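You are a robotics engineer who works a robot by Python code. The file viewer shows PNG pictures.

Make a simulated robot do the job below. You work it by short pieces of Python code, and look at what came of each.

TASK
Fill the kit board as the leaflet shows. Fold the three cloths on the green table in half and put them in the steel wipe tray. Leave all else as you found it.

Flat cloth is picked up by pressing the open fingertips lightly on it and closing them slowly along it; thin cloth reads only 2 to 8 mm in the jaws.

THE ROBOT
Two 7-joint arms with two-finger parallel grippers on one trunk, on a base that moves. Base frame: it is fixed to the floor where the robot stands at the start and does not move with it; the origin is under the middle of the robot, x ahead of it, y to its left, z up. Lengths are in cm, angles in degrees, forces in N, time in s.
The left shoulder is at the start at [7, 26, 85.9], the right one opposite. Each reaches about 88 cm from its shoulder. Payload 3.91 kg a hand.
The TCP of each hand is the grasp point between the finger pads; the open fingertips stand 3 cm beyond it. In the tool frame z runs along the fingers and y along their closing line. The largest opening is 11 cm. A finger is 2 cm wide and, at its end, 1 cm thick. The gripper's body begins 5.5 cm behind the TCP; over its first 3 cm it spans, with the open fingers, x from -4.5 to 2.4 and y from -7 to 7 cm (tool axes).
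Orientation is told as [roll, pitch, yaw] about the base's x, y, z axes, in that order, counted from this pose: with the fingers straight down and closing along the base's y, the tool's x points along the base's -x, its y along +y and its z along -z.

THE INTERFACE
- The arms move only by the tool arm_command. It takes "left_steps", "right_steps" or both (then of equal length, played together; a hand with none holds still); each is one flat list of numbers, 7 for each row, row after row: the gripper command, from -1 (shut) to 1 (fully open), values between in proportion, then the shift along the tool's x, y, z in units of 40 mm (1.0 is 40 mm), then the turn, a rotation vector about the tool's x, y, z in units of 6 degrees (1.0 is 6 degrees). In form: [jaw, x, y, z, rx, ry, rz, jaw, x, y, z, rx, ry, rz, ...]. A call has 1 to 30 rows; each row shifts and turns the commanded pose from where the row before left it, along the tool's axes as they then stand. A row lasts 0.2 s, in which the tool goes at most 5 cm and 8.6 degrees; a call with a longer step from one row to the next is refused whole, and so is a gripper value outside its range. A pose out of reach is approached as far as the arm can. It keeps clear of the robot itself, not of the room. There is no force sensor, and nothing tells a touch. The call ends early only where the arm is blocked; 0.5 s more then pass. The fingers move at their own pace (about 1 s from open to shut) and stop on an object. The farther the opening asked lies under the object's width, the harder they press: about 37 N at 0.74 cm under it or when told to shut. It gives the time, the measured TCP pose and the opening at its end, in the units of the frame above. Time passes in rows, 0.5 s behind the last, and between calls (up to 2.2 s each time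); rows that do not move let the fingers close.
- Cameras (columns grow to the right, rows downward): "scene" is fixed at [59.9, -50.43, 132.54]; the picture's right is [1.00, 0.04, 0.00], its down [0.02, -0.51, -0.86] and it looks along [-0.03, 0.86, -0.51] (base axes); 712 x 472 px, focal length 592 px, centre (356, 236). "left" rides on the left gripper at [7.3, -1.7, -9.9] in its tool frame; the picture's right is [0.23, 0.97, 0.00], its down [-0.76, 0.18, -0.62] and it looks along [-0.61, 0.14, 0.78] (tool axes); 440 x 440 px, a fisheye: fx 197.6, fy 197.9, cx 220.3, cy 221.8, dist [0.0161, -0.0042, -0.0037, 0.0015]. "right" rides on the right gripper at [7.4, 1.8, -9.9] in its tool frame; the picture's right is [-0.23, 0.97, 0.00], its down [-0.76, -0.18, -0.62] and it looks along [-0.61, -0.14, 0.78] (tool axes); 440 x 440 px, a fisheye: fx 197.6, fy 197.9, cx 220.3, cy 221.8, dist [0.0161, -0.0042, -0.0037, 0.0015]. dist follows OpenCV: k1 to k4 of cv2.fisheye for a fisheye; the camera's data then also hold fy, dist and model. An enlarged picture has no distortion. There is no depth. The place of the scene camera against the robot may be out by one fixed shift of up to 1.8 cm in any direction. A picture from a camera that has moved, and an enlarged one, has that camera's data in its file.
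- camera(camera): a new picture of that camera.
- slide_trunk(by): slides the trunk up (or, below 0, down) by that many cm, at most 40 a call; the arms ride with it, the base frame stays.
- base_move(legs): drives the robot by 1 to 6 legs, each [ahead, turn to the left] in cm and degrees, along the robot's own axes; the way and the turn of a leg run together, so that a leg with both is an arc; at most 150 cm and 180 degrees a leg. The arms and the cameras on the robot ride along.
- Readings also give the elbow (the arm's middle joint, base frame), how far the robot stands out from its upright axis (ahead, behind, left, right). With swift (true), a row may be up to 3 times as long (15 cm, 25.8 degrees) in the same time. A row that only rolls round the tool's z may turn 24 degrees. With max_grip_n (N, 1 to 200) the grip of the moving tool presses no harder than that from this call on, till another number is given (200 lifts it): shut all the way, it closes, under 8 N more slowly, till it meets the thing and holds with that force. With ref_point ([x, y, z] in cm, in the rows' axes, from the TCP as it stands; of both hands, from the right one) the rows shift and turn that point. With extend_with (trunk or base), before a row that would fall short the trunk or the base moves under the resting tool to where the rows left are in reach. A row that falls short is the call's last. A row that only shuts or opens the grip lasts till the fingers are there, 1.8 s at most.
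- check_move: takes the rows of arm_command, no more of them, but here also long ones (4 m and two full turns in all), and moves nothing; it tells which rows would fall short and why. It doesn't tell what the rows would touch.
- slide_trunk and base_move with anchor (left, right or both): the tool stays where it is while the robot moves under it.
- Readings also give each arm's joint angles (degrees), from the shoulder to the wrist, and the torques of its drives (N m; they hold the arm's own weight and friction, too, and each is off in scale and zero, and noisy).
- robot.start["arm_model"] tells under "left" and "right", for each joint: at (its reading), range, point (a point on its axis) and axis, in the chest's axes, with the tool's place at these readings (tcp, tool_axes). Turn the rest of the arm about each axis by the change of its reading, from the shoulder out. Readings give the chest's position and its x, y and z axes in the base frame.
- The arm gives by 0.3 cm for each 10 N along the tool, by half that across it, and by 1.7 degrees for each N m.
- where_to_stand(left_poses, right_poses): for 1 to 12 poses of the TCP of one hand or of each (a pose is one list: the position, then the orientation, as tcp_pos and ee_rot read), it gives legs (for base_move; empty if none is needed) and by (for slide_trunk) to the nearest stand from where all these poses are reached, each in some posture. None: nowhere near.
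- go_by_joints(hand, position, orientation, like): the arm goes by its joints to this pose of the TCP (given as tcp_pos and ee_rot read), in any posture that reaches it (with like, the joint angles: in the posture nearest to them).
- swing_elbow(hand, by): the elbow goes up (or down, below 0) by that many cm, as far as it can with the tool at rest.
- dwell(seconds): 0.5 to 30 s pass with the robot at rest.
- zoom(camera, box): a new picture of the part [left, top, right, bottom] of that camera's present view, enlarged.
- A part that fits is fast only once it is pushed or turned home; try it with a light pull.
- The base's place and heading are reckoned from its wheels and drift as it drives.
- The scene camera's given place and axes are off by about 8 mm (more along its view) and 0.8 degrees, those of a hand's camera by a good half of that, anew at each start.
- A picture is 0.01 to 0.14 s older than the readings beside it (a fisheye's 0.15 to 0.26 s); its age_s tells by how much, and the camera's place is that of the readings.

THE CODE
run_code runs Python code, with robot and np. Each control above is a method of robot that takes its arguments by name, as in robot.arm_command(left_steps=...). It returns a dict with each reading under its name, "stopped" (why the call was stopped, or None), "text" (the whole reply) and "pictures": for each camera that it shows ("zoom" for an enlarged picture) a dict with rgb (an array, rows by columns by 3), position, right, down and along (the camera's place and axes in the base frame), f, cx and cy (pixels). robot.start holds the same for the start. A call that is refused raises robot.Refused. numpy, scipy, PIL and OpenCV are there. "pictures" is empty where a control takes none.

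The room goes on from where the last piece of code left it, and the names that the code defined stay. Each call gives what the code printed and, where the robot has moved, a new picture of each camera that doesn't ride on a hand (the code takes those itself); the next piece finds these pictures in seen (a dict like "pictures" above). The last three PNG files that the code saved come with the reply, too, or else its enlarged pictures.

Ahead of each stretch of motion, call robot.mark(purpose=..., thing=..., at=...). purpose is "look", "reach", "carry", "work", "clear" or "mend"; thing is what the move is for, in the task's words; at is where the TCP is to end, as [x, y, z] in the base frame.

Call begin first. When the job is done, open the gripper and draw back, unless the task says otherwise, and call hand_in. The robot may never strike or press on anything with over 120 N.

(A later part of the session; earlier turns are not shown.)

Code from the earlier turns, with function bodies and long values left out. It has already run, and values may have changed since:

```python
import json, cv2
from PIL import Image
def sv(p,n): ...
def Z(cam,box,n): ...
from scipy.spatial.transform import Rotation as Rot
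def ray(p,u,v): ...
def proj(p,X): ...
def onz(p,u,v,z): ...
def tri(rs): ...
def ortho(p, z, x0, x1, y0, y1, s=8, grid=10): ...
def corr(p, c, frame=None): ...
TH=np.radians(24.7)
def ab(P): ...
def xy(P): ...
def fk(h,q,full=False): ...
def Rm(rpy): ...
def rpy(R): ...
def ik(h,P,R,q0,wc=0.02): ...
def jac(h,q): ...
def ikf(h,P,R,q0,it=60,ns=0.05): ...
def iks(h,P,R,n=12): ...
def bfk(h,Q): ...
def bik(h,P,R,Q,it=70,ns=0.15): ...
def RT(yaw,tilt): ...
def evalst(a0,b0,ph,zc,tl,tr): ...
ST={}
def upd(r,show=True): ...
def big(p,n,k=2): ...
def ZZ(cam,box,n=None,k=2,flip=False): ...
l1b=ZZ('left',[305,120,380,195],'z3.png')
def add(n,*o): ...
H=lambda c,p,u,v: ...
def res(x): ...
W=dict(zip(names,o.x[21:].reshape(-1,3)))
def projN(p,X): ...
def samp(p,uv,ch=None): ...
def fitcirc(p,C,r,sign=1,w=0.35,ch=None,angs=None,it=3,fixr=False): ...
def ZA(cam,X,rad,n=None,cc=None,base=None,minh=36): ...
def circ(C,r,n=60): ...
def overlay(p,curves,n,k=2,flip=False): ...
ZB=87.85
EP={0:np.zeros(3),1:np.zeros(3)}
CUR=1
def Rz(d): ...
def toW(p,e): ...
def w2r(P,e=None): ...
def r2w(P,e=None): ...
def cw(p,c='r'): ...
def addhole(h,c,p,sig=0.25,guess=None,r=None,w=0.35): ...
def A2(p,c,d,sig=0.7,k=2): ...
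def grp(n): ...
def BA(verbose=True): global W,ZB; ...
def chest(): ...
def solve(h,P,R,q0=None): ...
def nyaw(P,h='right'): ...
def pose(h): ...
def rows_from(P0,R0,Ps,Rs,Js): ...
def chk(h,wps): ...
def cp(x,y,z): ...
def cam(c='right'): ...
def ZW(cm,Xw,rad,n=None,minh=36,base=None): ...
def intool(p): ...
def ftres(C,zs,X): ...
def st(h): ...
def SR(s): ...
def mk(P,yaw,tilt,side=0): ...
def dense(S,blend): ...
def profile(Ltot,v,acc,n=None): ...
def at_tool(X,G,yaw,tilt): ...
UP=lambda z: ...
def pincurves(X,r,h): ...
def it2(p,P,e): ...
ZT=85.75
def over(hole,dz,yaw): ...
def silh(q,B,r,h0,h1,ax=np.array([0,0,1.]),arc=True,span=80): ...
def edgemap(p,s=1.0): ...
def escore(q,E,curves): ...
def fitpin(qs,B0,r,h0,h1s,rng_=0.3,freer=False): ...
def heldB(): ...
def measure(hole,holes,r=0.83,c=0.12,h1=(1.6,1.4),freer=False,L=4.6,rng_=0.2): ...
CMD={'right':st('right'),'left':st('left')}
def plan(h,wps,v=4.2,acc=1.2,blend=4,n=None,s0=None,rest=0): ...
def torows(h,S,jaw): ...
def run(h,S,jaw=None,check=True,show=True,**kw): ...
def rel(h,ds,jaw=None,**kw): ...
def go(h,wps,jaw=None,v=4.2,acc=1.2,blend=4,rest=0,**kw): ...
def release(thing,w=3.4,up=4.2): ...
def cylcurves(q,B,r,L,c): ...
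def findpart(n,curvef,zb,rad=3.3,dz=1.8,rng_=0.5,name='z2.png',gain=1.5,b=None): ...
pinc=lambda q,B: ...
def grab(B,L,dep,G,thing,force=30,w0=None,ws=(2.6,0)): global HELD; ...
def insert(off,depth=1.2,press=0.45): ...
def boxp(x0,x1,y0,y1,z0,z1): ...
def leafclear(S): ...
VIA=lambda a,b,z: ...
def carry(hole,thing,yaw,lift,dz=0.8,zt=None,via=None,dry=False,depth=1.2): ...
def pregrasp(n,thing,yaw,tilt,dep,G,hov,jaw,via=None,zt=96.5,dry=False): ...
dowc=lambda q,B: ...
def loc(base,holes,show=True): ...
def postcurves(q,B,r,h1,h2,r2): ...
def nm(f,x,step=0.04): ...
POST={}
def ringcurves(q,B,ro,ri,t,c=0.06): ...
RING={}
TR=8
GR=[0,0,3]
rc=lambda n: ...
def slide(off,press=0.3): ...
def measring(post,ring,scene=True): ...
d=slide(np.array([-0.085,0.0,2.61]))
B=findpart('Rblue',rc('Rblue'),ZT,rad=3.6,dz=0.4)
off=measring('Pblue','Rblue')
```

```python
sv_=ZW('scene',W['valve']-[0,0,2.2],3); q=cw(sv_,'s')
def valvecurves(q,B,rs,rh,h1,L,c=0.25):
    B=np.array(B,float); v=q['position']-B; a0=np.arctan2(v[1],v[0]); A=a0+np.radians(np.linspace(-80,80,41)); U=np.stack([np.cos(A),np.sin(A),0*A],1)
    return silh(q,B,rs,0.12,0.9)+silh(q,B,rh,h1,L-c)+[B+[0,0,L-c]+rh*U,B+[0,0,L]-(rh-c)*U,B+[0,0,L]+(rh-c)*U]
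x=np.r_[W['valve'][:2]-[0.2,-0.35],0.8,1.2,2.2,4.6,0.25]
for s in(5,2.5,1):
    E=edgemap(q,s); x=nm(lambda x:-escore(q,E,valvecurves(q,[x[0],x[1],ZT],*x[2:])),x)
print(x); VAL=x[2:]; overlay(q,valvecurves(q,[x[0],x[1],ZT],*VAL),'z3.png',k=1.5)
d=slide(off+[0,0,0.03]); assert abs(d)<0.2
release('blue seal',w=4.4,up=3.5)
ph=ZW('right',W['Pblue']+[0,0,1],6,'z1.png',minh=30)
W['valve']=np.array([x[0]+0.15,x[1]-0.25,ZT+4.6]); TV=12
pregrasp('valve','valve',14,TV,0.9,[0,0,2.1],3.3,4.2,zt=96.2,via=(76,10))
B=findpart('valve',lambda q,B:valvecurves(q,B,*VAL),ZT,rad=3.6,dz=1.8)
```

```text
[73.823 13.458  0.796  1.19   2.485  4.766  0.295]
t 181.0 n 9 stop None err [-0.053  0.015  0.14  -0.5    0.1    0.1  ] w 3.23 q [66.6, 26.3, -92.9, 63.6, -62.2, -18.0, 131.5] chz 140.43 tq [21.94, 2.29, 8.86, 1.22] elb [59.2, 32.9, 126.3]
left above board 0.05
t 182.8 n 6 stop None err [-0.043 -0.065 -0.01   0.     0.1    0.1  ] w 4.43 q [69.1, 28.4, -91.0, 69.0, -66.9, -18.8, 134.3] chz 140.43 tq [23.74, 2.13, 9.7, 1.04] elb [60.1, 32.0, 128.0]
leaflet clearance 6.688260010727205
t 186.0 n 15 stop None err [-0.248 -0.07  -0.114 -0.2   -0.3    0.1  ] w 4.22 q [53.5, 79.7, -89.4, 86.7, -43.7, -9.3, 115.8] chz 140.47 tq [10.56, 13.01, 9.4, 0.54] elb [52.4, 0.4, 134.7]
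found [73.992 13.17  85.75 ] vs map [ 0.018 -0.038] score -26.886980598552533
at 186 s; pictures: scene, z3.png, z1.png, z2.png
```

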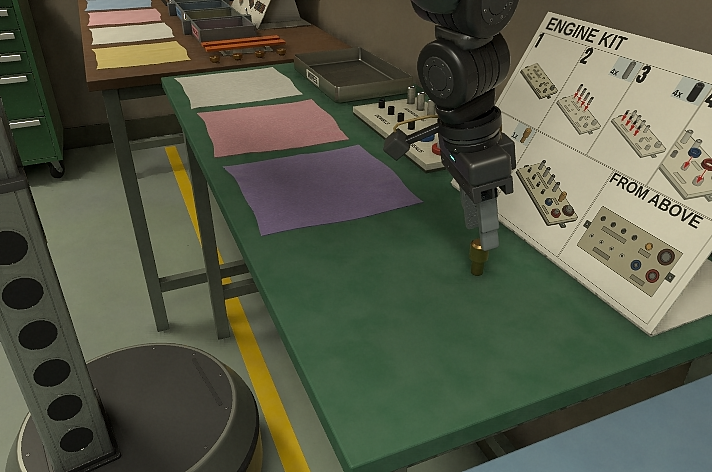

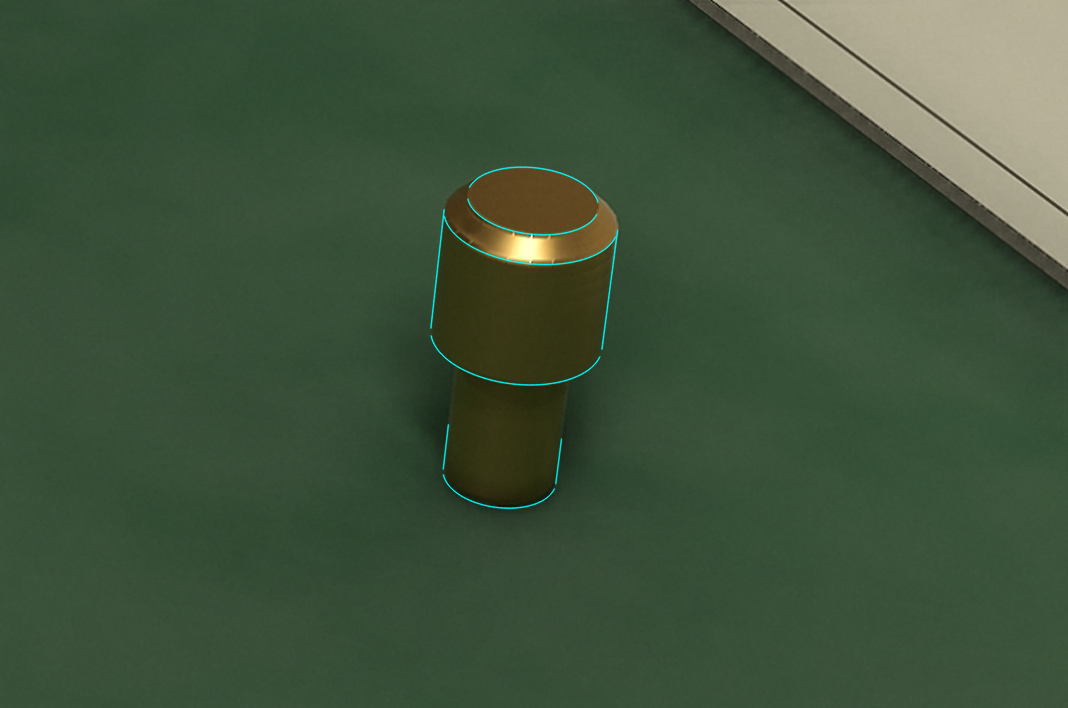

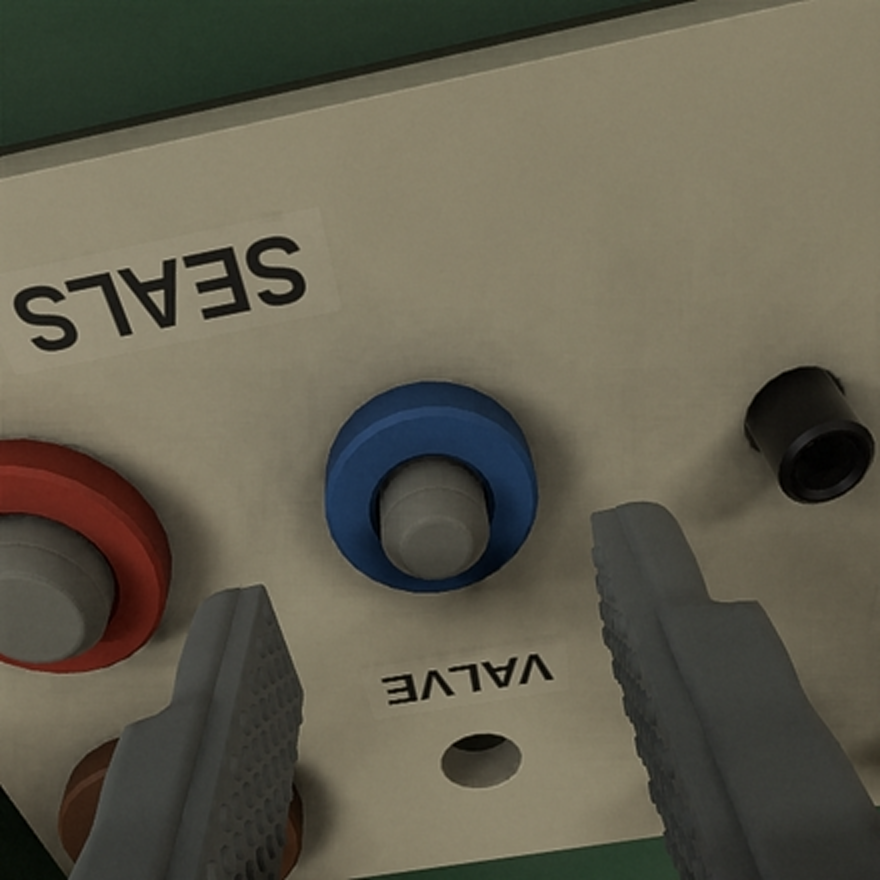

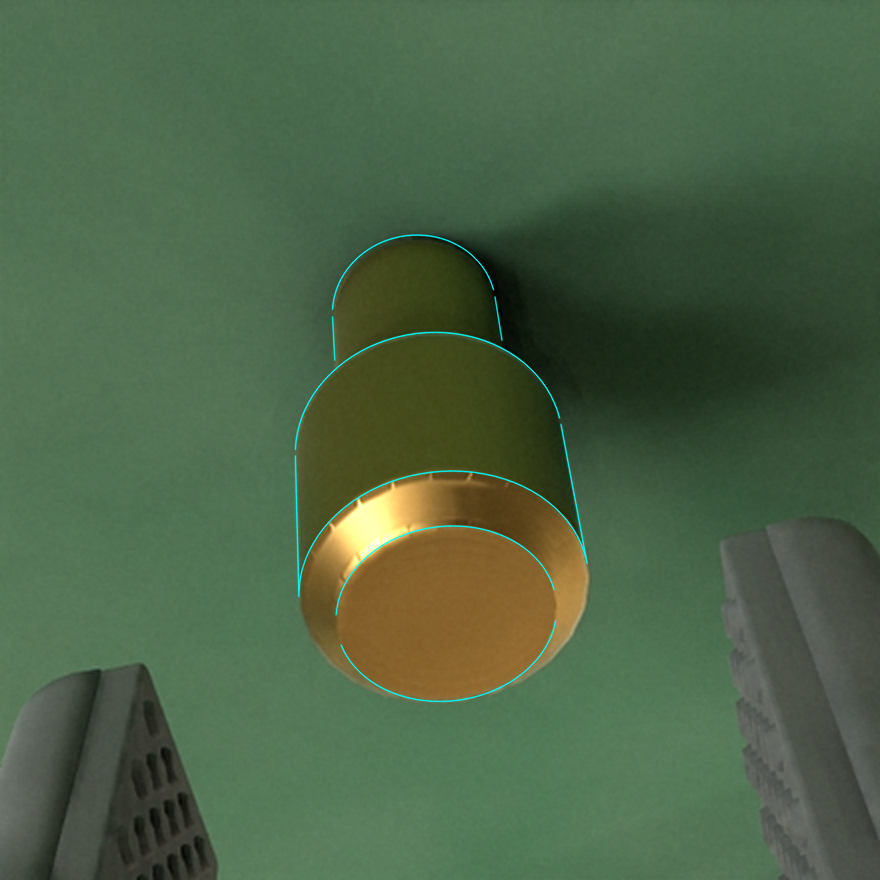

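```python
grab(B,4.78,1.15,[0,0,2.05],'valve',ws=(3.2,0))
assert 2.1<ST['right_width']<2.5
BIAS=np.array([0.1,0.06,0])
carry('v','valve',30,5.8,via=(77,13))
off=measure('v',['v*'],r=0.8,h1=(1.0,1.5),L=2.0)
```

```text
t 188.0 n 5 stop None err [-0.225 -0.069 -0.092 -0.1    0.1    0.2  ] w 2.26 q [53.2, 76.4, -94.8, 82.0, -37.5, -7.9, 115.2] chz 140.42 tq [9.86, 11.79, 8.67, -0.48] elb [53.21, 1.7, 133.1]
bot [ 0.802 -0.016  5.617]
leaflet clearance 6.225300195580985
t 192.1 n 19 stop None err [-0.051 -0.023  0.03  -0.5    0.1    0.   ] w 2.26 q [70.8, 21.3, -93.6, 48.2, -59.8, -12.6, 120.4] chz 140.5 tq [25.32, 1.23, 8.59, 0.57] elb [59.0, 36.7, 128.4]
loc [-0.121 -0.11  -0.025 -0.001  0.007  0.001] res cm 0.00030116886517816965 [0.865]
scene hole [ 0.001 -0.013  0.   ] (np.float64(0.8648674913824652), 0.01566790267977025, 0.7555555555555555)
fit [76.136 58.131 88.46   0.861] -20.74349044461362 vs held [-0.015 -0.151  0.05 ] offset [ 0.035 -0.117  0.879]
at 192 s; pictures: scene, z1.png
```

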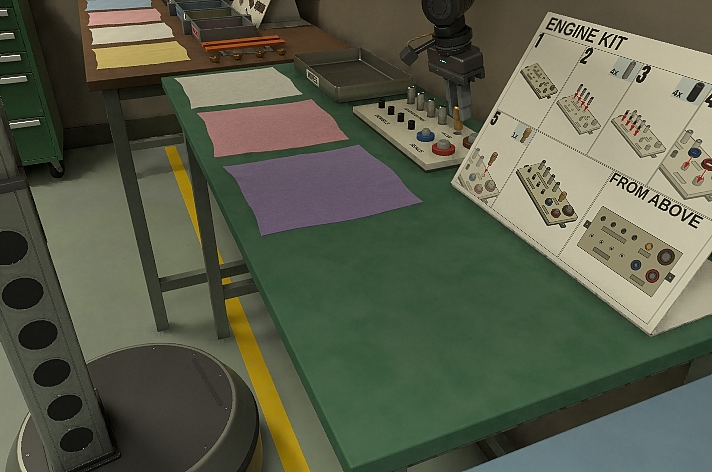

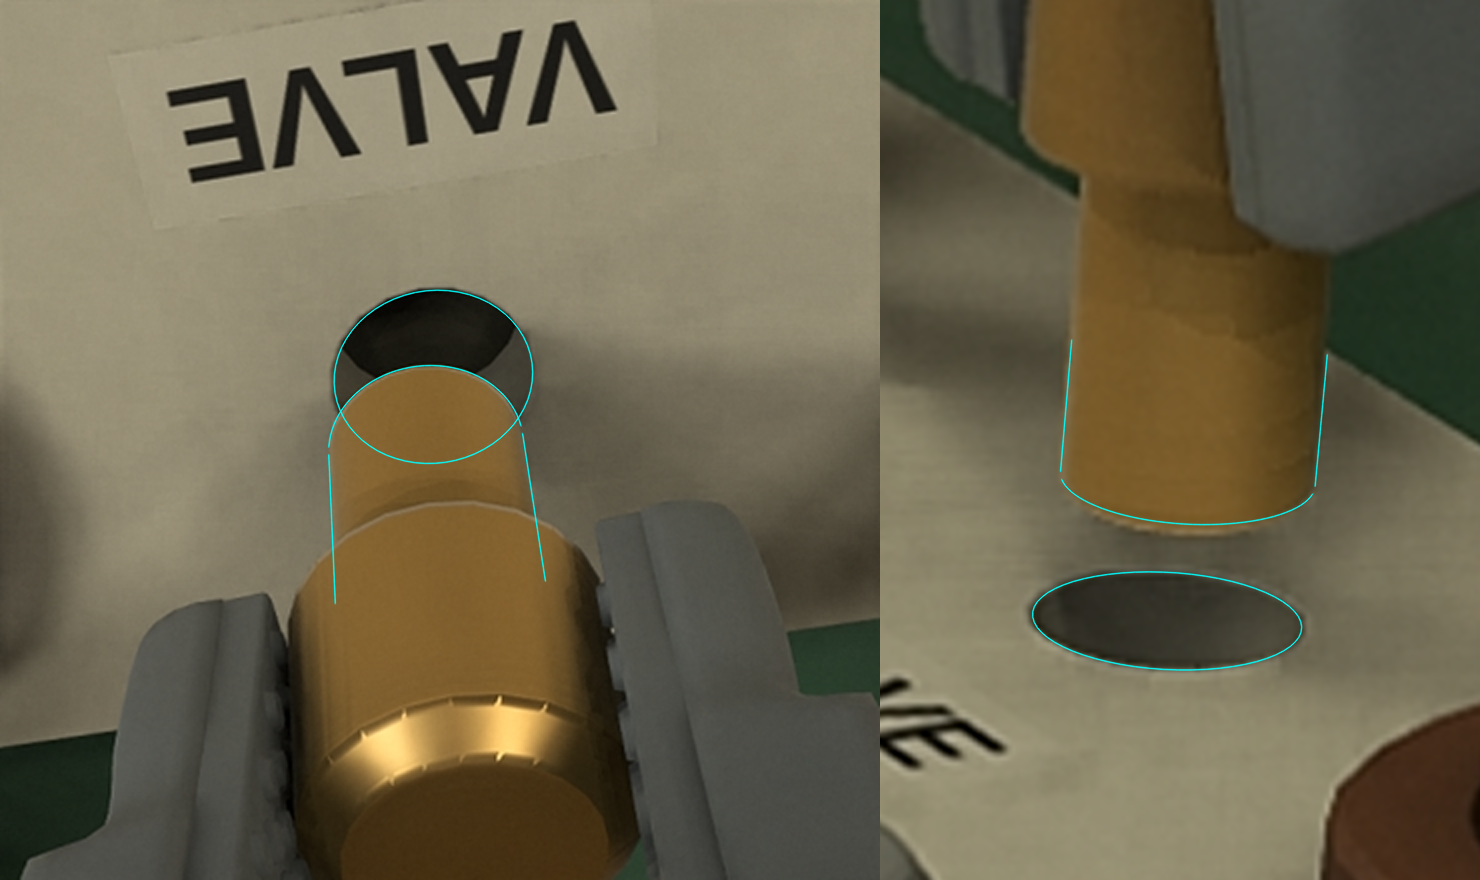

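```python
d=insert(off); assert d>1.05
release('valve',w=3.3,up=4.5)
b=cam(); big(b,'z1.png')
ps=ZW('scene',W['d4']+[2,0,1],9,'z2.png')
L3=cam('left'); big(L3,'z3.png')
```

```text
t 194.2 n 9 stop None err [-0.005 -0.06   0.169 -0.1    0.     0.   ] w 2.26 q [69.0, 19.3, -94.1, 43.4, -57.3, -11.3, 117.5] chz 140.49 tq [23.59, 1.02, 7.78, 0.62] elb [58.2, 37.6, 127.1]
depth reached 1.16
t 196.3 n 6 stop None err [-0.005 -0.08   0.089 -0.1    0.1    0.   ] w 3.26 q [72.4, 22.8, -91.2, 51.7, -63.2, -14.1, 121.4] chz 140.5 tq [25.0, 1.06, 8.47, 0.52] elb [59.6, 35.9, 129.5]
at 196 s; pictures: scene, z1.png, z2.png, z3.png
```

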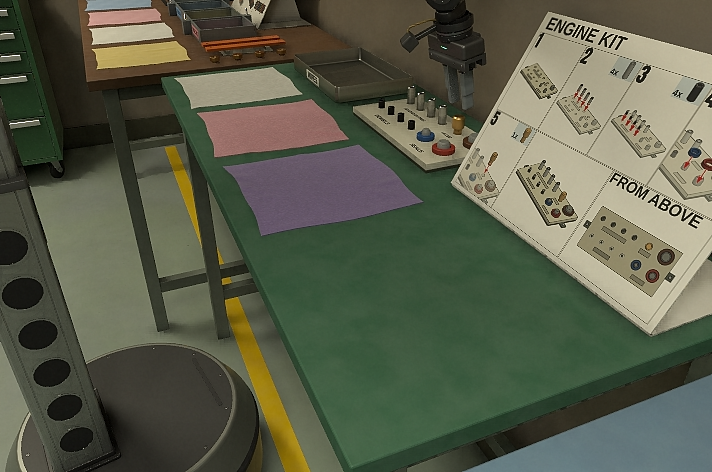

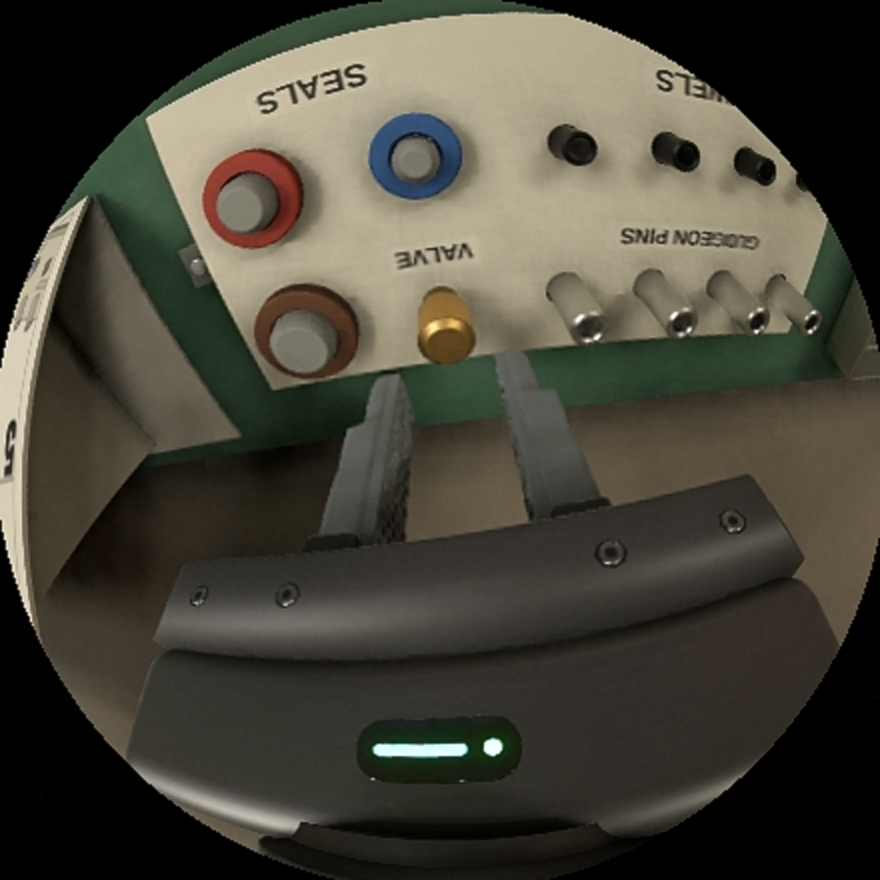

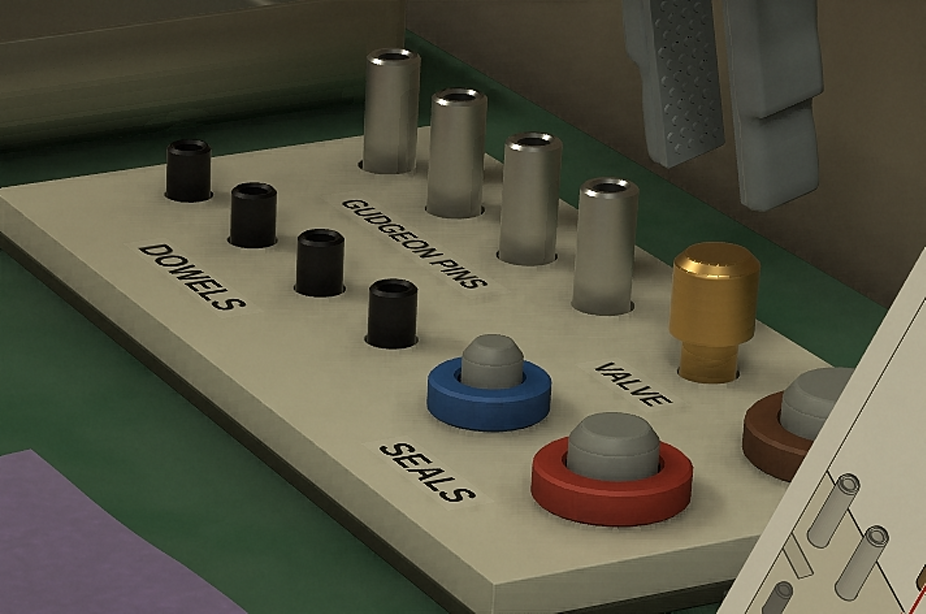

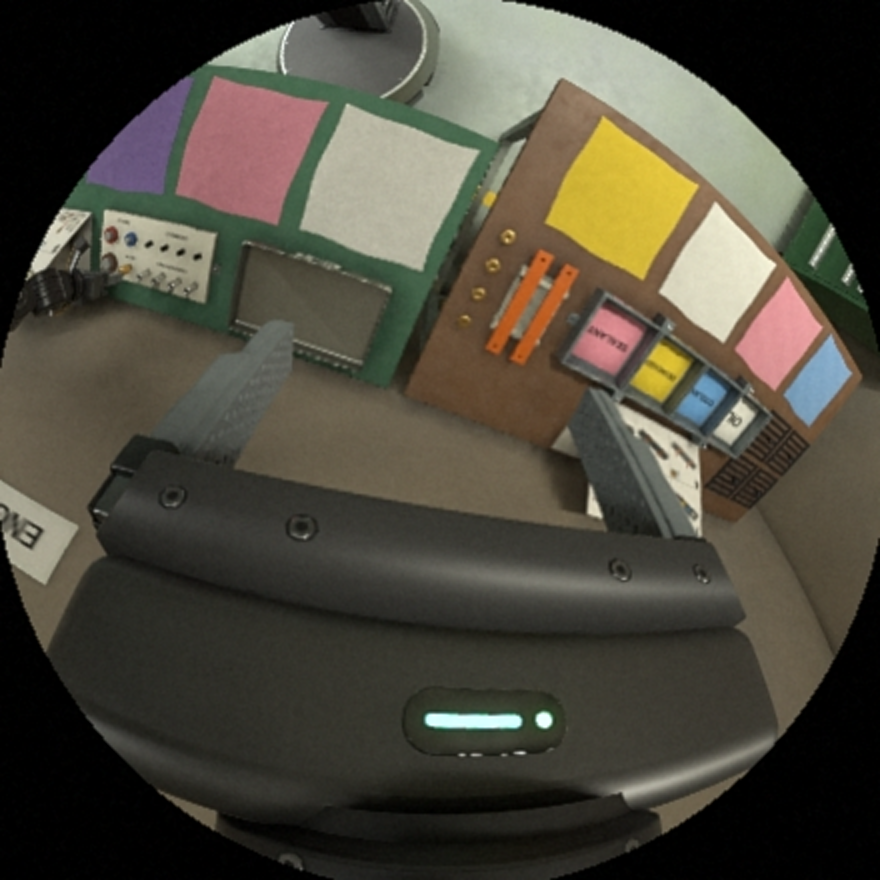

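```python
l3a=ZZ('left',[100,105,205,200],'z1.png'); l3a['ep']=1
l3b=ZZ('left',[80,30,250,145],'z2.png'); l3b['ep']=1
s3=ZZ('scene',[295,35,425,115],'z3.png',k=1.3)
```

```text
at 196 s; pictures: z1.png, z2.png, z3.png
```

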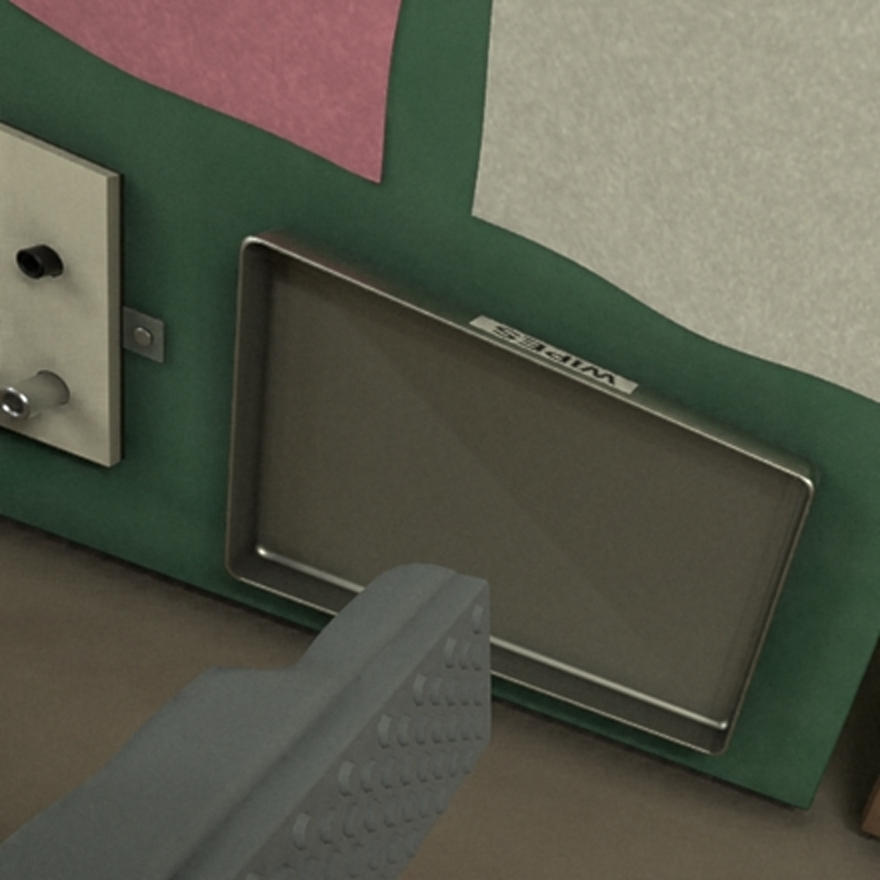

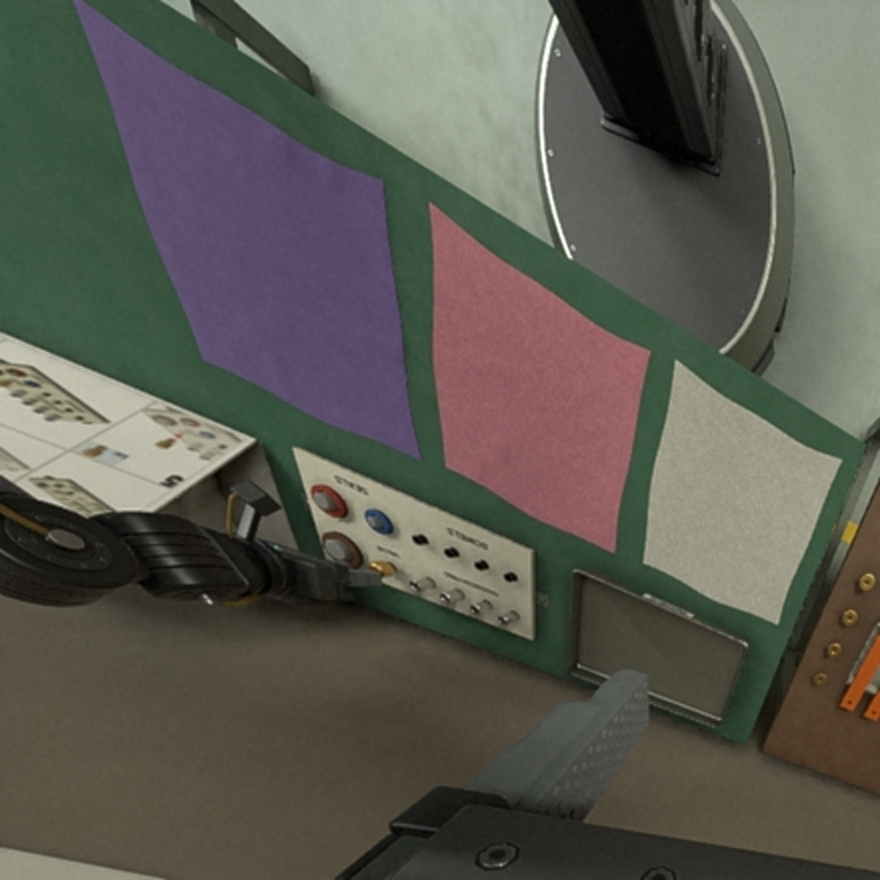

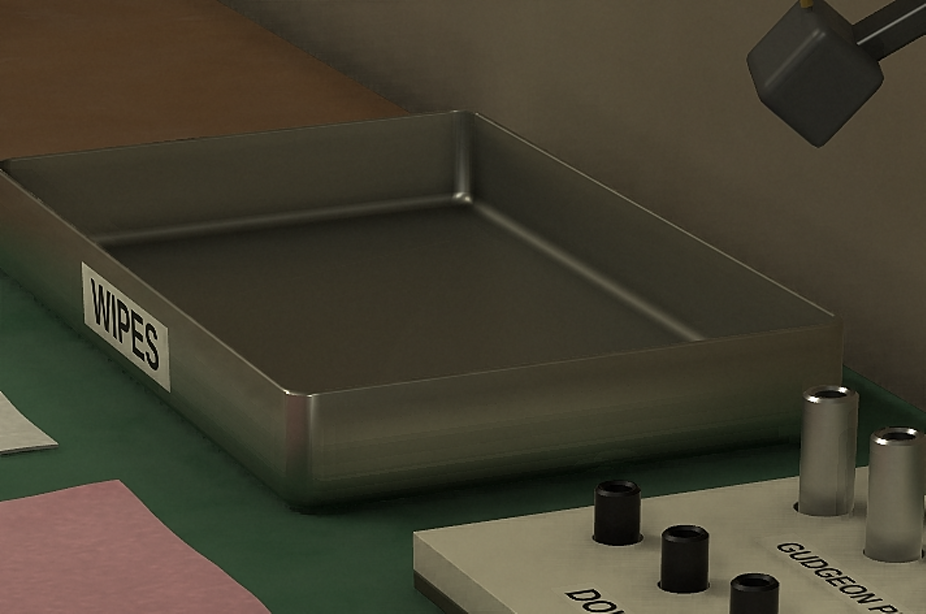

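```python
qa=cw(l3a,'l'); qb=cw(l3b,'l'); q1=cw(l1b,'l'); qs=cw(s3,'s')
for n,a,b_,c_ in [('FR',(247,239),(103,439),(297,394)),('BR',(231,575),(67,739),(838,318)),('BL',(722,752),(580,657),(466,112)),('FL',(812,484),(716,319),(0,165))]:
    X,e_=tri([ray(qa,a[0]/2,a[1]/2),ray(q1,b_[0]/2,b_[1]/2),ray(qs,c_[0]/1.3,c_[1]/1.3)]); print(n,ab(X),np.round(e_,2))
ZC=85.93
for n,uv in dict(purpA=(384,182),purpC=(203,360),purpD=(420,459),pinkA=(429,202),pinkB=(651,352),pinkC=(446,467),pinkD=(614,552),whiteA=(675,359),whiteB=(841,458),whiteC=(644,563),whiteD=(778,624)).items():
    X=onz(qb,uv[0]/2,uv[1]/2,ZC); print(n,ab(X),ab(W[n]) if n in W else '')
    if n not in W: W[n]=X
print('table BL',ab(onz(qa,806/2,808/2,ZT)),'FL',ab(onz(qb,864/2,441/2,ZT)))
def orthoT(q,z,a0,a1,b0,b1,s=10,grid=5):
    As=a1-(np.arange(int((a1-a0)*s))+.5)/s; Bs=b1-(np.arange(int((b1-b0)*s))+.5)/s; A_,B_=np.meshgrid(As,Bs,indexing='ij')
    X=np.stack([A_*np.cos(TH)-B_*np.sin(TH),A_*np.sin(TH)+B_*np.cos(TH),0*A_+z],-1)
    if q.get('model')=='fisheye':
        D=X-q['position']; c=np.stack([D@q['right'],D@q['down'],D@q['along']],-1); r=np.hypot(c[...,0],c[...,1]); th=np.arctan2(r,c[...,2]); k=q['dist']; td=th*(1+k[0]*th**2+k[1]*th**4+k[2]*th**6+k[3]*th**8)
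        uv=np.stack([q['cx']+q['f']*td*c[...,0]/r,q['cy']+q['fy']*td*c[...,1]/r],-1)
    else: uv=projN(q,X)
    im=cv2.remap(q['rgb'],(uv[...,0]-.5).astype('f4'),(uv[...,1]-.5).astype('f4'),cv2.INTER_CUBIC)
    if grid:
        ov=im.copy()
        for a in np.arange(np.ceil(a0/grid)*grid,a1,grid): r=int((a1-a)*s); cv2.line(ov,(0,r),(im.shape[1],r),(255,255,0),1)
        for b in np.arange(np.ceil(b0/grid)*grid,b1,grid): c=int((b1-b)*s); cv2.line(ov,(c,0),(c,im.shape[0]),(255,255,0),1)
        im=cv2.addWeighted(im,0.7,ov,0.3,0)
        for a in np.arange(np.ceil(a0/grid)*grid,a1,grid): cv2.putText(im,'a%g'%a,(2,int((a1-a)*s)-2),0,0.4,(255,255,255))
        for b in np.arange(np.ceil(b0/grid)*grid,b1,grid): cv2.putText(im,'%g'%b,(int((b1-b)*s)+2,12),0,0.4,(255,255,255))
    return im
Image.fromarray(orthoT(qb,ZC,42,106,-4,94,s=12)).save('z1.png')
```

```text
FR [80.156 51.445 89.763] [0.12 0.1  0.01]
BR [99.413 51.71  89.852] [0.24 0.24 0.02]
BL [99.294 82.843 89.689] [0.12 0.17 0.07]
FL [80.094 82.727 89.669] [0.08 0.08 0.14]
purpA [49.132 27.084 85.93 ] [49.087 27.311 85.94 ]
purpC [75.683  0.718 85.93 ] [75.473  1.248 85.92 ]
purpD [75.382 26.749 85.93 ] [75.371 27.209 85.908]
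pinkA [48.54  31.678 85.93 ] [48.484 32.026 85.948]
pinkB [49.701 57.867 85.93 ] 
pinkC [74.812 30.358 85.93 ] [74.692 30.585 85.945]
pinkD [75.73  56.071 85.93 ] [75.846 56.647 85.926]
whiteA [49.   61.03 85.93] 
whiteB [48.699 86.864 85.93 ] 
whiteC [75.264 61.201 85.93 ] 
whiteD [74.969 86.972 85.93 ] 
table BL [103.369  89.876  85.75 ] FL [45.569 89.169 85.75 ]
at 196 s; pictures: z1.png
```

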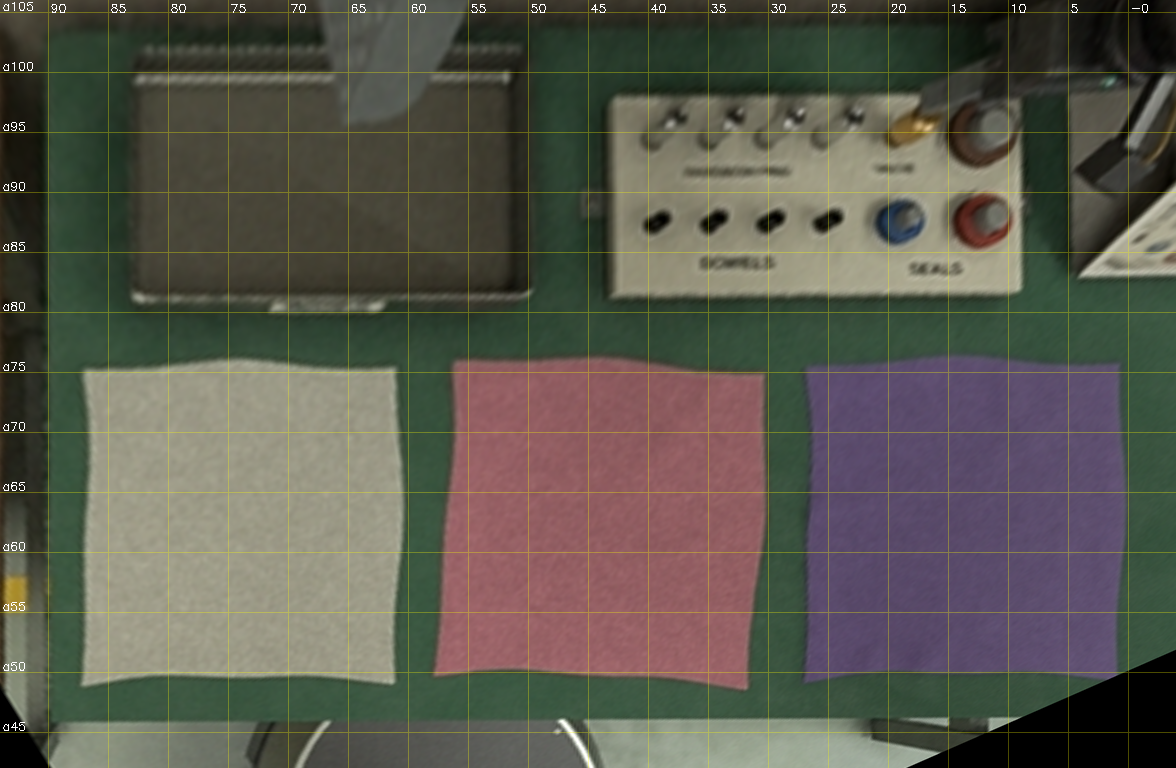

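```python
def RH(h,lean=0,tin=0):
    # table axes: fingers close along a, camera outward; lean: fingers point toward +a
    sg=1 if h=='right' else -1
    return Rot.from_euler('y',-lean,degrees=True).as_matrix()@Rm([0,-tin,90*sg])
def tcp_from_tip(tip,R): return np.array(tip,float)-R@[0,0,3]
def seqposes(h,bc,half=9.5):
    sg=-1 if h=='right' else 1; b=bc+sg*half; bt=67.2+sg*half
    pick=[((62.4,b,90),0),((62.4,b,85.7),0),((62.4,b,95),0),((64,b,104),5)]
    put=[((80,bt,104),15),((96,bt,102),25),((96,bt,98),25),((92,bt,94),28),((86.7,bt,87.3),30),((84,bt,95),25)]
    return pick,put
def evalseq(h,stand,hd,zc,poses,seeds):
    Rb=Rz(-hd); P=np.array([Rb@(tcp_from_tip(t,RH(h,l))-[stand[0],stand[1],zc]) for t,l in poses]); R=np.array([Rb@RH(h,l) for t,l in poses])
    best=np.full(len(P),-1.); QQ=np.zeros((len(P),7))
    for sd in seeds:
        Q,e,mg,el=bik(h,P,R,sd,it=50); m=np.where(e<0.1,mg,-1); QQ[m>best]=Q[m>best]; best=np.maximum(best,m)
    return best,QQ
SEED={'right':[[55,55,-88,85,-55,-20,35]],'left':[[55,55,88,85,55,-20,-35]]}
for zc in (140,133,126):
  for nme,bc,hp,ht in (('pink',44.2,2,2),('white',74.1,20,20),('purple',14.2,-42,8)):
    for h in('right','left'):
        pk,pt=seqposes(h,bc); m1,Q1=evalseq(h,(27,53),hp,zc,pk,SEED[h]); m2,Q2=evalseq(h,(27,53),ht,zc,pt,SEED[h])
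        print(zc,nme,h,m1.round(),m2.round(),Q1[1].round(),Q2[1].round(),Q2[4].round())
```

```text
140 pink right [11. 13. 10.  6.] [10. 14. 13. 18. 21. 10.] [  59.   30. -104.  111.  -71.  -35.   80.] [ 73.  -9. -73.  41. -67. -43.  37.] [ 50.  -2. -77.  61. -43. -61.  27.]
140 pink left [-1. -1. -1. -1.] [-1. -1. -1. -1. -1. -1.] [0. 0. 0. 0. 0. 0. 0.] [0. 0. 0. 0. 0. 0. 0.] [0. 0. 0. 0. 0. 0. 0.]
140 white right [ 9.  9. 10. 11.] [ 9. 11. 13. 13. 22.  8.] [  62.    1. -104.   89.  -75.  -28.  108.] [ 82.  18. -97.  76. -73. -29.  76.] [ 48.  19. -73.  80. -62. -66.  56.]
140 white left [-1. -1. -1. -1.] [-1. -1. -1. -1. -1. -1.] [0. 0. 0. 0. 0. 0. 0.] [0. 0. 0. 0. 0. 0. 0.] [0. 0. 0. 0. 0. 0. 0.]
140 purple right [12. 14. 12. 13.] [10. 13. 18. 20. 28.  9.] [ 64.   4. -88.  40. -70. -17.  -9.] [ 77.   0. -85.  54. -71. -35.  54.] [ 50.   5. -76.  68. -50. -64.  37.]
140 purple left [-1. -1. -1. -1.] [-1. -1. -1. -1. -1. -1.] [0. 0. 0. 0. 0. 0. 0.] [0. 0. 0. 0. 0. 0. 0.] [0. 0. 0. 0. 0. 0. 0.]
133 pink right [10. 11.  8.  0.] [11. 10. 13. 12. 16.  9.] [  73.   28. -111.  123.  -73.  -28.   95.] [ 86.  -9. -89.  47. -74. -25.  54.] [ 59.  -2. -77.  67. -68. -61.  51.]
133 pink left [-1. -1. -1. -1.] [-1. -1. -1. -1. -1. -1.] [0. 0. 0. 0. 0. 0. 0.] [0. 0. 0. 0. 0. 0. 0.] [0. 0. 0. 0. 0. 0. 0.]
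133 white right [10. 10. 12. 13.] [10. 10. 10. 10.  8.  7.] [  75.   -0. -109.  101.  -74.  -19.  121.] [  94.   18. -105.   82.  -74.  -20.   84.] [  72.   16. -101.   90.  -76.  -47.   94.]
133 white left [-1. -1. -1. -1.] [-1. -1. -1. -1. -1. -1.] [0. 0. 0. 0. 0. 0. 0.] [0. 0. 0. 0. 0. 0. 0.] [0. 0. 0. 0. 0. 0. 0.]
133 purple right [11. 12. 11. 12.] [11. 10. 11. 11. 11.  9.] [  75.    8. -100.   58.  -72.   -6.    8.] [ 89.   0. -98.  61. -74. -20.  68.] [ 64.   4. -87.  75. -73. -54.  69.]
133 purple left [-1. -1. -1. -1.] [-1. -1. -1. -1. -1. -1.] [0. 0. 0. 0. 0. 0. 0.] [0. 0. 0. 0. 0. 0. 0.] [0. 0. 0. 0. 0. 0. 0.]
126 pink right [ 6. 11.  2. -1.] [12.  9.  9. 10.  9. 10.] [  86.   27. -113.  133.  -73.  -20.  106.] [ 97. -10. -99.  51. -75. -10.  63.] [ 79.  -5. -99.  76. -75. -38.  81.]
126 pink left [-1. -1. -1. -1.] [-1. -1. -1. -1. -1. -1.] [0. 0. 0. 0. 0. 0. 0.] [0. 0. 0. 0. 0. 0. 0.] [0. 0. 0. 0. 0. 0. 0.]
126 white right [12. 11. 14. 15.] [10.  9.  9.  8.  6.  8.] [  86.   -1. -109.  110.  -73.  -10.  131.] [ 104.   17. -109.   85.  -75.  -11.   87.] [  87.   14. -111.   99.  -78.  -36.  108.]
126 white left [-1. -1. -1. -1.] [-1. -1. -1. -1. -1. -1.] [0. 0. 0. 0. 0. 0. 0.] [0. 0. 0. 0. 0. 0. 0.] [0. 0. 0. 0. 0. 0. 0.]
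126 purple right [11. 11. 11. 12.] [12.  9. 10. 10.  8.  9.] [  86.   10. -106.   69.  -73.    2.   18.] [ 100.   -0. -104.   65.  -75.   -9.   73.] [  83.    2. -104.   84.  -76.  -36.   91.]
126 purple left [-1. -1. -1. -1.] [-1. -1. -1. -1. -1. -1.] [0. 0. 0. 0. 0. 0. 0.] [0. 0. 0. 0. 0. 0. 0.] [0. 0. 0. 0. 0. 0. 0.]
at 196 s; pictures: none, as the robot has not moved
```

```python
import itertools
qr=np.array([59,30,-104,111,-71,-35,80.]); p,r=fk('right',qr); M=np.diag([1,-1,1.]); pm=M@p; rm=M@r@M
best=[]
for sg in itertools.product((1,-1),repeat=4):
    q=qr*[1,1,sg[0],1,sg[1],sg[2],sg[3]]; p2,r2=fk('left',q); best.append((np.linalg.norm(p2-pm)+np.linalg.norm(r2-rm)*10,sg))
print(sorted(best)[:2]); sg=sorted(best)[0][1]; MIR=np.array([1,1,sg[0],1,sg[1],sg[2],sg[3]])
SEED['left']=[np.array(SEED['right'][0])*MIR]
for stand in ((27,53),(25,55),(24,57)):
 for zc in (140,135):
  for nme,bc,hp,ht in (('pink',44.2,0,5),('white',74.1,20,18),('purple',14.2,-42,10)):
    o_=[]
    for h in('right','left'):
        pk,pt=seqposes(h,bc); m1,Q1=evalseq(h,stand,hp,zc,pk,SEED[h]); m2,Q2=evalseq(h,stand,ht,zc,pt,SEED[h]); o_+=[m1.round().astype(int),m2.round().astype(int)]
    print(stand,zc,nme,*o_,Q1[1].round())
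```

```text
[(np.float64(0.017497614393778102), (1, 1, 1, 1)), (np.float64(27.87698068899256), (1, 1, 1, -1))]
(27, 53) 140 pink [11 13 11  8] [10 14 18 22 25 10] [10 10 11 12] [13 19 23 29 43 20] [  62.   -0. -107.   91.  -74.  -28.   92.]
(27, 53) 140 white [ 9  9 10 11] [10 11 13 14 24  8] [13 14 12 13] [15 20 18 27 33 22] [  63.   23. -100.   93.  -70.  -25.   47.]
(27, 53) 140 purple [12 14 12 13] [10 12 16 18 31  9] [9 9 9 8] [14 20 25 30 43 20] [ 61.   1. -95.  71. -75. -25. 109.]
(27, 53) 135 pink [11 11 11  4] [11 11 13 13 19  9] [11 10 12 14] [12 17 19 22 31 17] [  72.   -2. -110.  100.  -74.  -22.  102.]
(27, 53) 135 white [10  9 11 13] [10 10 11 11 10  8] [12 13 12 13] [14 18 20 25 34 18] [  72.   24. -105.  101.  -71.  -20.   56.]
(27, 53) 135 purple [12 12 11 13] [11 11 12 12 13  9] [9 9 9 9] [13 17 19 23 32 17] [  70.    2. -101.   80.  -75.  -17.  120.]
(25, 55) 140 pink [12 14 11 11] [11 16 19 24 27 11] [10 10 11 12] [13 20 24 30 43 20] [  62.   -3. -105.   85.  -74.  -26.   87.]
(25, 55) 140 white [10 10 10 11] [10 12 15 16 27 10] [13 14 13 13] [14 12 11 22 28 22] [  64.   19. -100.   88.  -70.  -24.   47.]
(25, 55) 140 purple [11 11 10 12] [11 13 18 21 33 11] [ 9 10  9  8] [14 22 27 32 40 21] [ 61.  -1. -92.  62. -74. -24. 102.]
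(25, 55) 135 pink [11 12 11  7] [11 11 15 15 22 10] [11 10 12 14] [13 17 19 22 31 17] [  71.   -4. -109.   94.  -74.  -20.   98.]
(25, 55) 135 white [10 10 11 13] [10 11 12 12 12  8] [13 13 12 13] [14 13 12 23 30 18] [  72.   20. -105.   97.  -71.  -19.   56.]
(25, 55) 135 purple [10 11 10 12] [11 11 13 13 17 10] [9 9 9 9] [13 17 20 24 33 17] [ 70.   1. -99.  73. -75. -16. 114.]
(24, 57) 140 pink [12 14 11 10] [11 17 21 26 29 12] [10 10 11 12] [13 20 25 30 43 20] [  62.   -6. -104.   79.  -74.  -26.   85.]
(24, 57) 140 white [10 11 11 11] [10 13 16 17 29 10] [13 14 13 13] [14  9  7 17 25 23] [  64.   16. -100.   86.  -70.  -24.   48.]
(24, 57) 140 purple [14  8  9 11] [11 14 19 22 35 12] [ 9 10  9  8] [14 23 23 31 36 20] [ 61.  -3. -88.  53. -74. -25.  95.]
(24, 57) 135 pink [11 12 11  8] [11 12 15 16 23 11] [11 10 12 14] [13 17 19 22 31 17] [  71.   -7. -108.   88.  -74.  -18.   95.]
(24, 57) 135 white [11 10 12 13] [10 11 13 13 14  9] [13 13 13 13] [14  8  9 19 27 18] [  73.   16. -105.   95.  -71.  -18.   58.]
(24, 57) 135 purple [ 9 13  9 11] [11 12 14 14 18 10] [9 9 9 8] [13 17 22 24 33 17] [ 70.  -2. -98.  65. -75. -15. 108.]
at 196 s; pictures: none, as the robot has not moved
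```

```python
def robotT():
    x,y,h=ST['robot x, y, heading']; return ab(r2w([x,y,0]))[:2],h-EP[CUR][2]-np.degrees(TH)
def s_from(P,R): e=rpy(R); return np.r_[P,e[2],-e[1],e[0]]
def T2S(tip,RT_):
    R=Rz(EP[CUR][2]+np.degrees(TH))@RT_; return s_from(w2r(xy(tip))-R@[0,0,3],R)
pos,hd=robotT(); print(pos,hd)
# the right hand's place against the chest as it will be over the pink cloth
relp=Rz(-3)@np.array([62.4-25,44.2-9.5-55,0]); tipT=np.r_[pos,0]+Rz(hd)@relp; tipT[2]=98
e=T2S(tipT,Rz(hd-3)@RH('right')); print(tipT,e)
s=CMD['right']; a=s+(e-s)*0.25; a[2]=100
S=plan('right',[a,e],blend=5); print(len(S),leafclear(S))
robot.mark(purpose='reach',thing='pink cloth',at=w2r(xy([62.4,34.7,88.7])).tolist())
run('right',S,4.5)
dv=np.array([25,55])-pos; an=np.degrees(np.arctan2(dv[1],dv[0])); legs=[[0,an-hd],[float(np.hypot(*dv)),0],[0,3-an]]; print(legs)
```

```text
[22.769 36.764] 10.464361738024632
[62.489 21.495 98.   ] [ 46.825  45.9   101.    122.4    -0.      0.   ]
16 10.028996684317649
t 200.0 n 16 stop None err [-0.055 -0.03   0.08  -0.1    0.3    0.   ] w 4.46 q [84.2, 32.7, -114.9, 127.5, -69.8, -20.6, 95.1] chz 140.5 tq [18.26, 0.78, 9.07, 1.85] elb [62.2, 30.1, 135.9]
[[0, np.float64(72.55928410146319)], [18.371881388637377, 0], [0, np.float64(-80.02364583948783)]]
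at 200 s; pictures: scene
```

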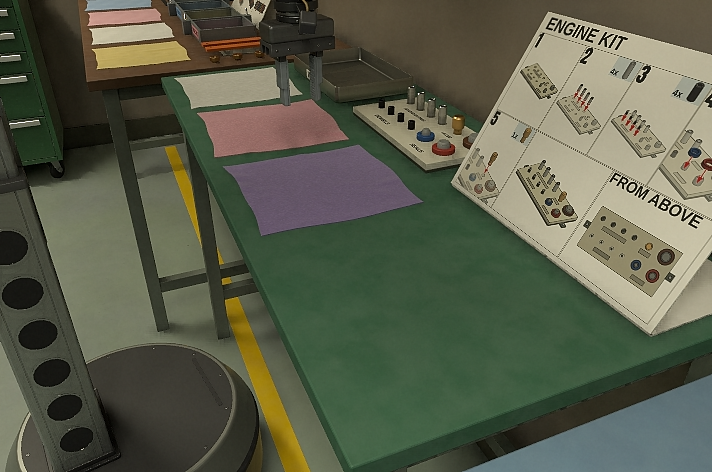

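```python
r=upd(robot.base_move(legs=[[float(a),float(b)] for a,b in legs]))
EP[2]=EP[1].copy(); CUR=2; CMD['right']=st('right'); CMD['left']=st('left'); print(robotT())
L4=cam('left'); R7=cam('right'); big(L4,'z1.png'); big(R7,'z2.png')
l4a=ZW('left',xy([80,55,86]),30,base=L4); Image.fromarray(orthoT(cw(l4a,'l'),ZC,42,106,-4,94,s=12)).save('z3.png')
```

```text
t 208.3 stop None | R [40.38, 59.35, 101.05] [0.1, -0.3, 116.9] 4.46 [84.1, 32.7, -114.8, 127.5, -69.8, -20.7, 95.2] | L [18.62, 120.08, 154.24] [0.0, 0.1, 30.0] 11.0 [153.7, 2.0, 131.5, 72.3, 84.8, 71.8, -141.3] | chest [-2.41, 60.37, 140.5] [-2.45, 60.55, 30.1]
(array([23.983, 55.553]), np.float64(5.164361738024631))
at 208 s; pictures: scene, z1.png, z2.png, z3.png
```

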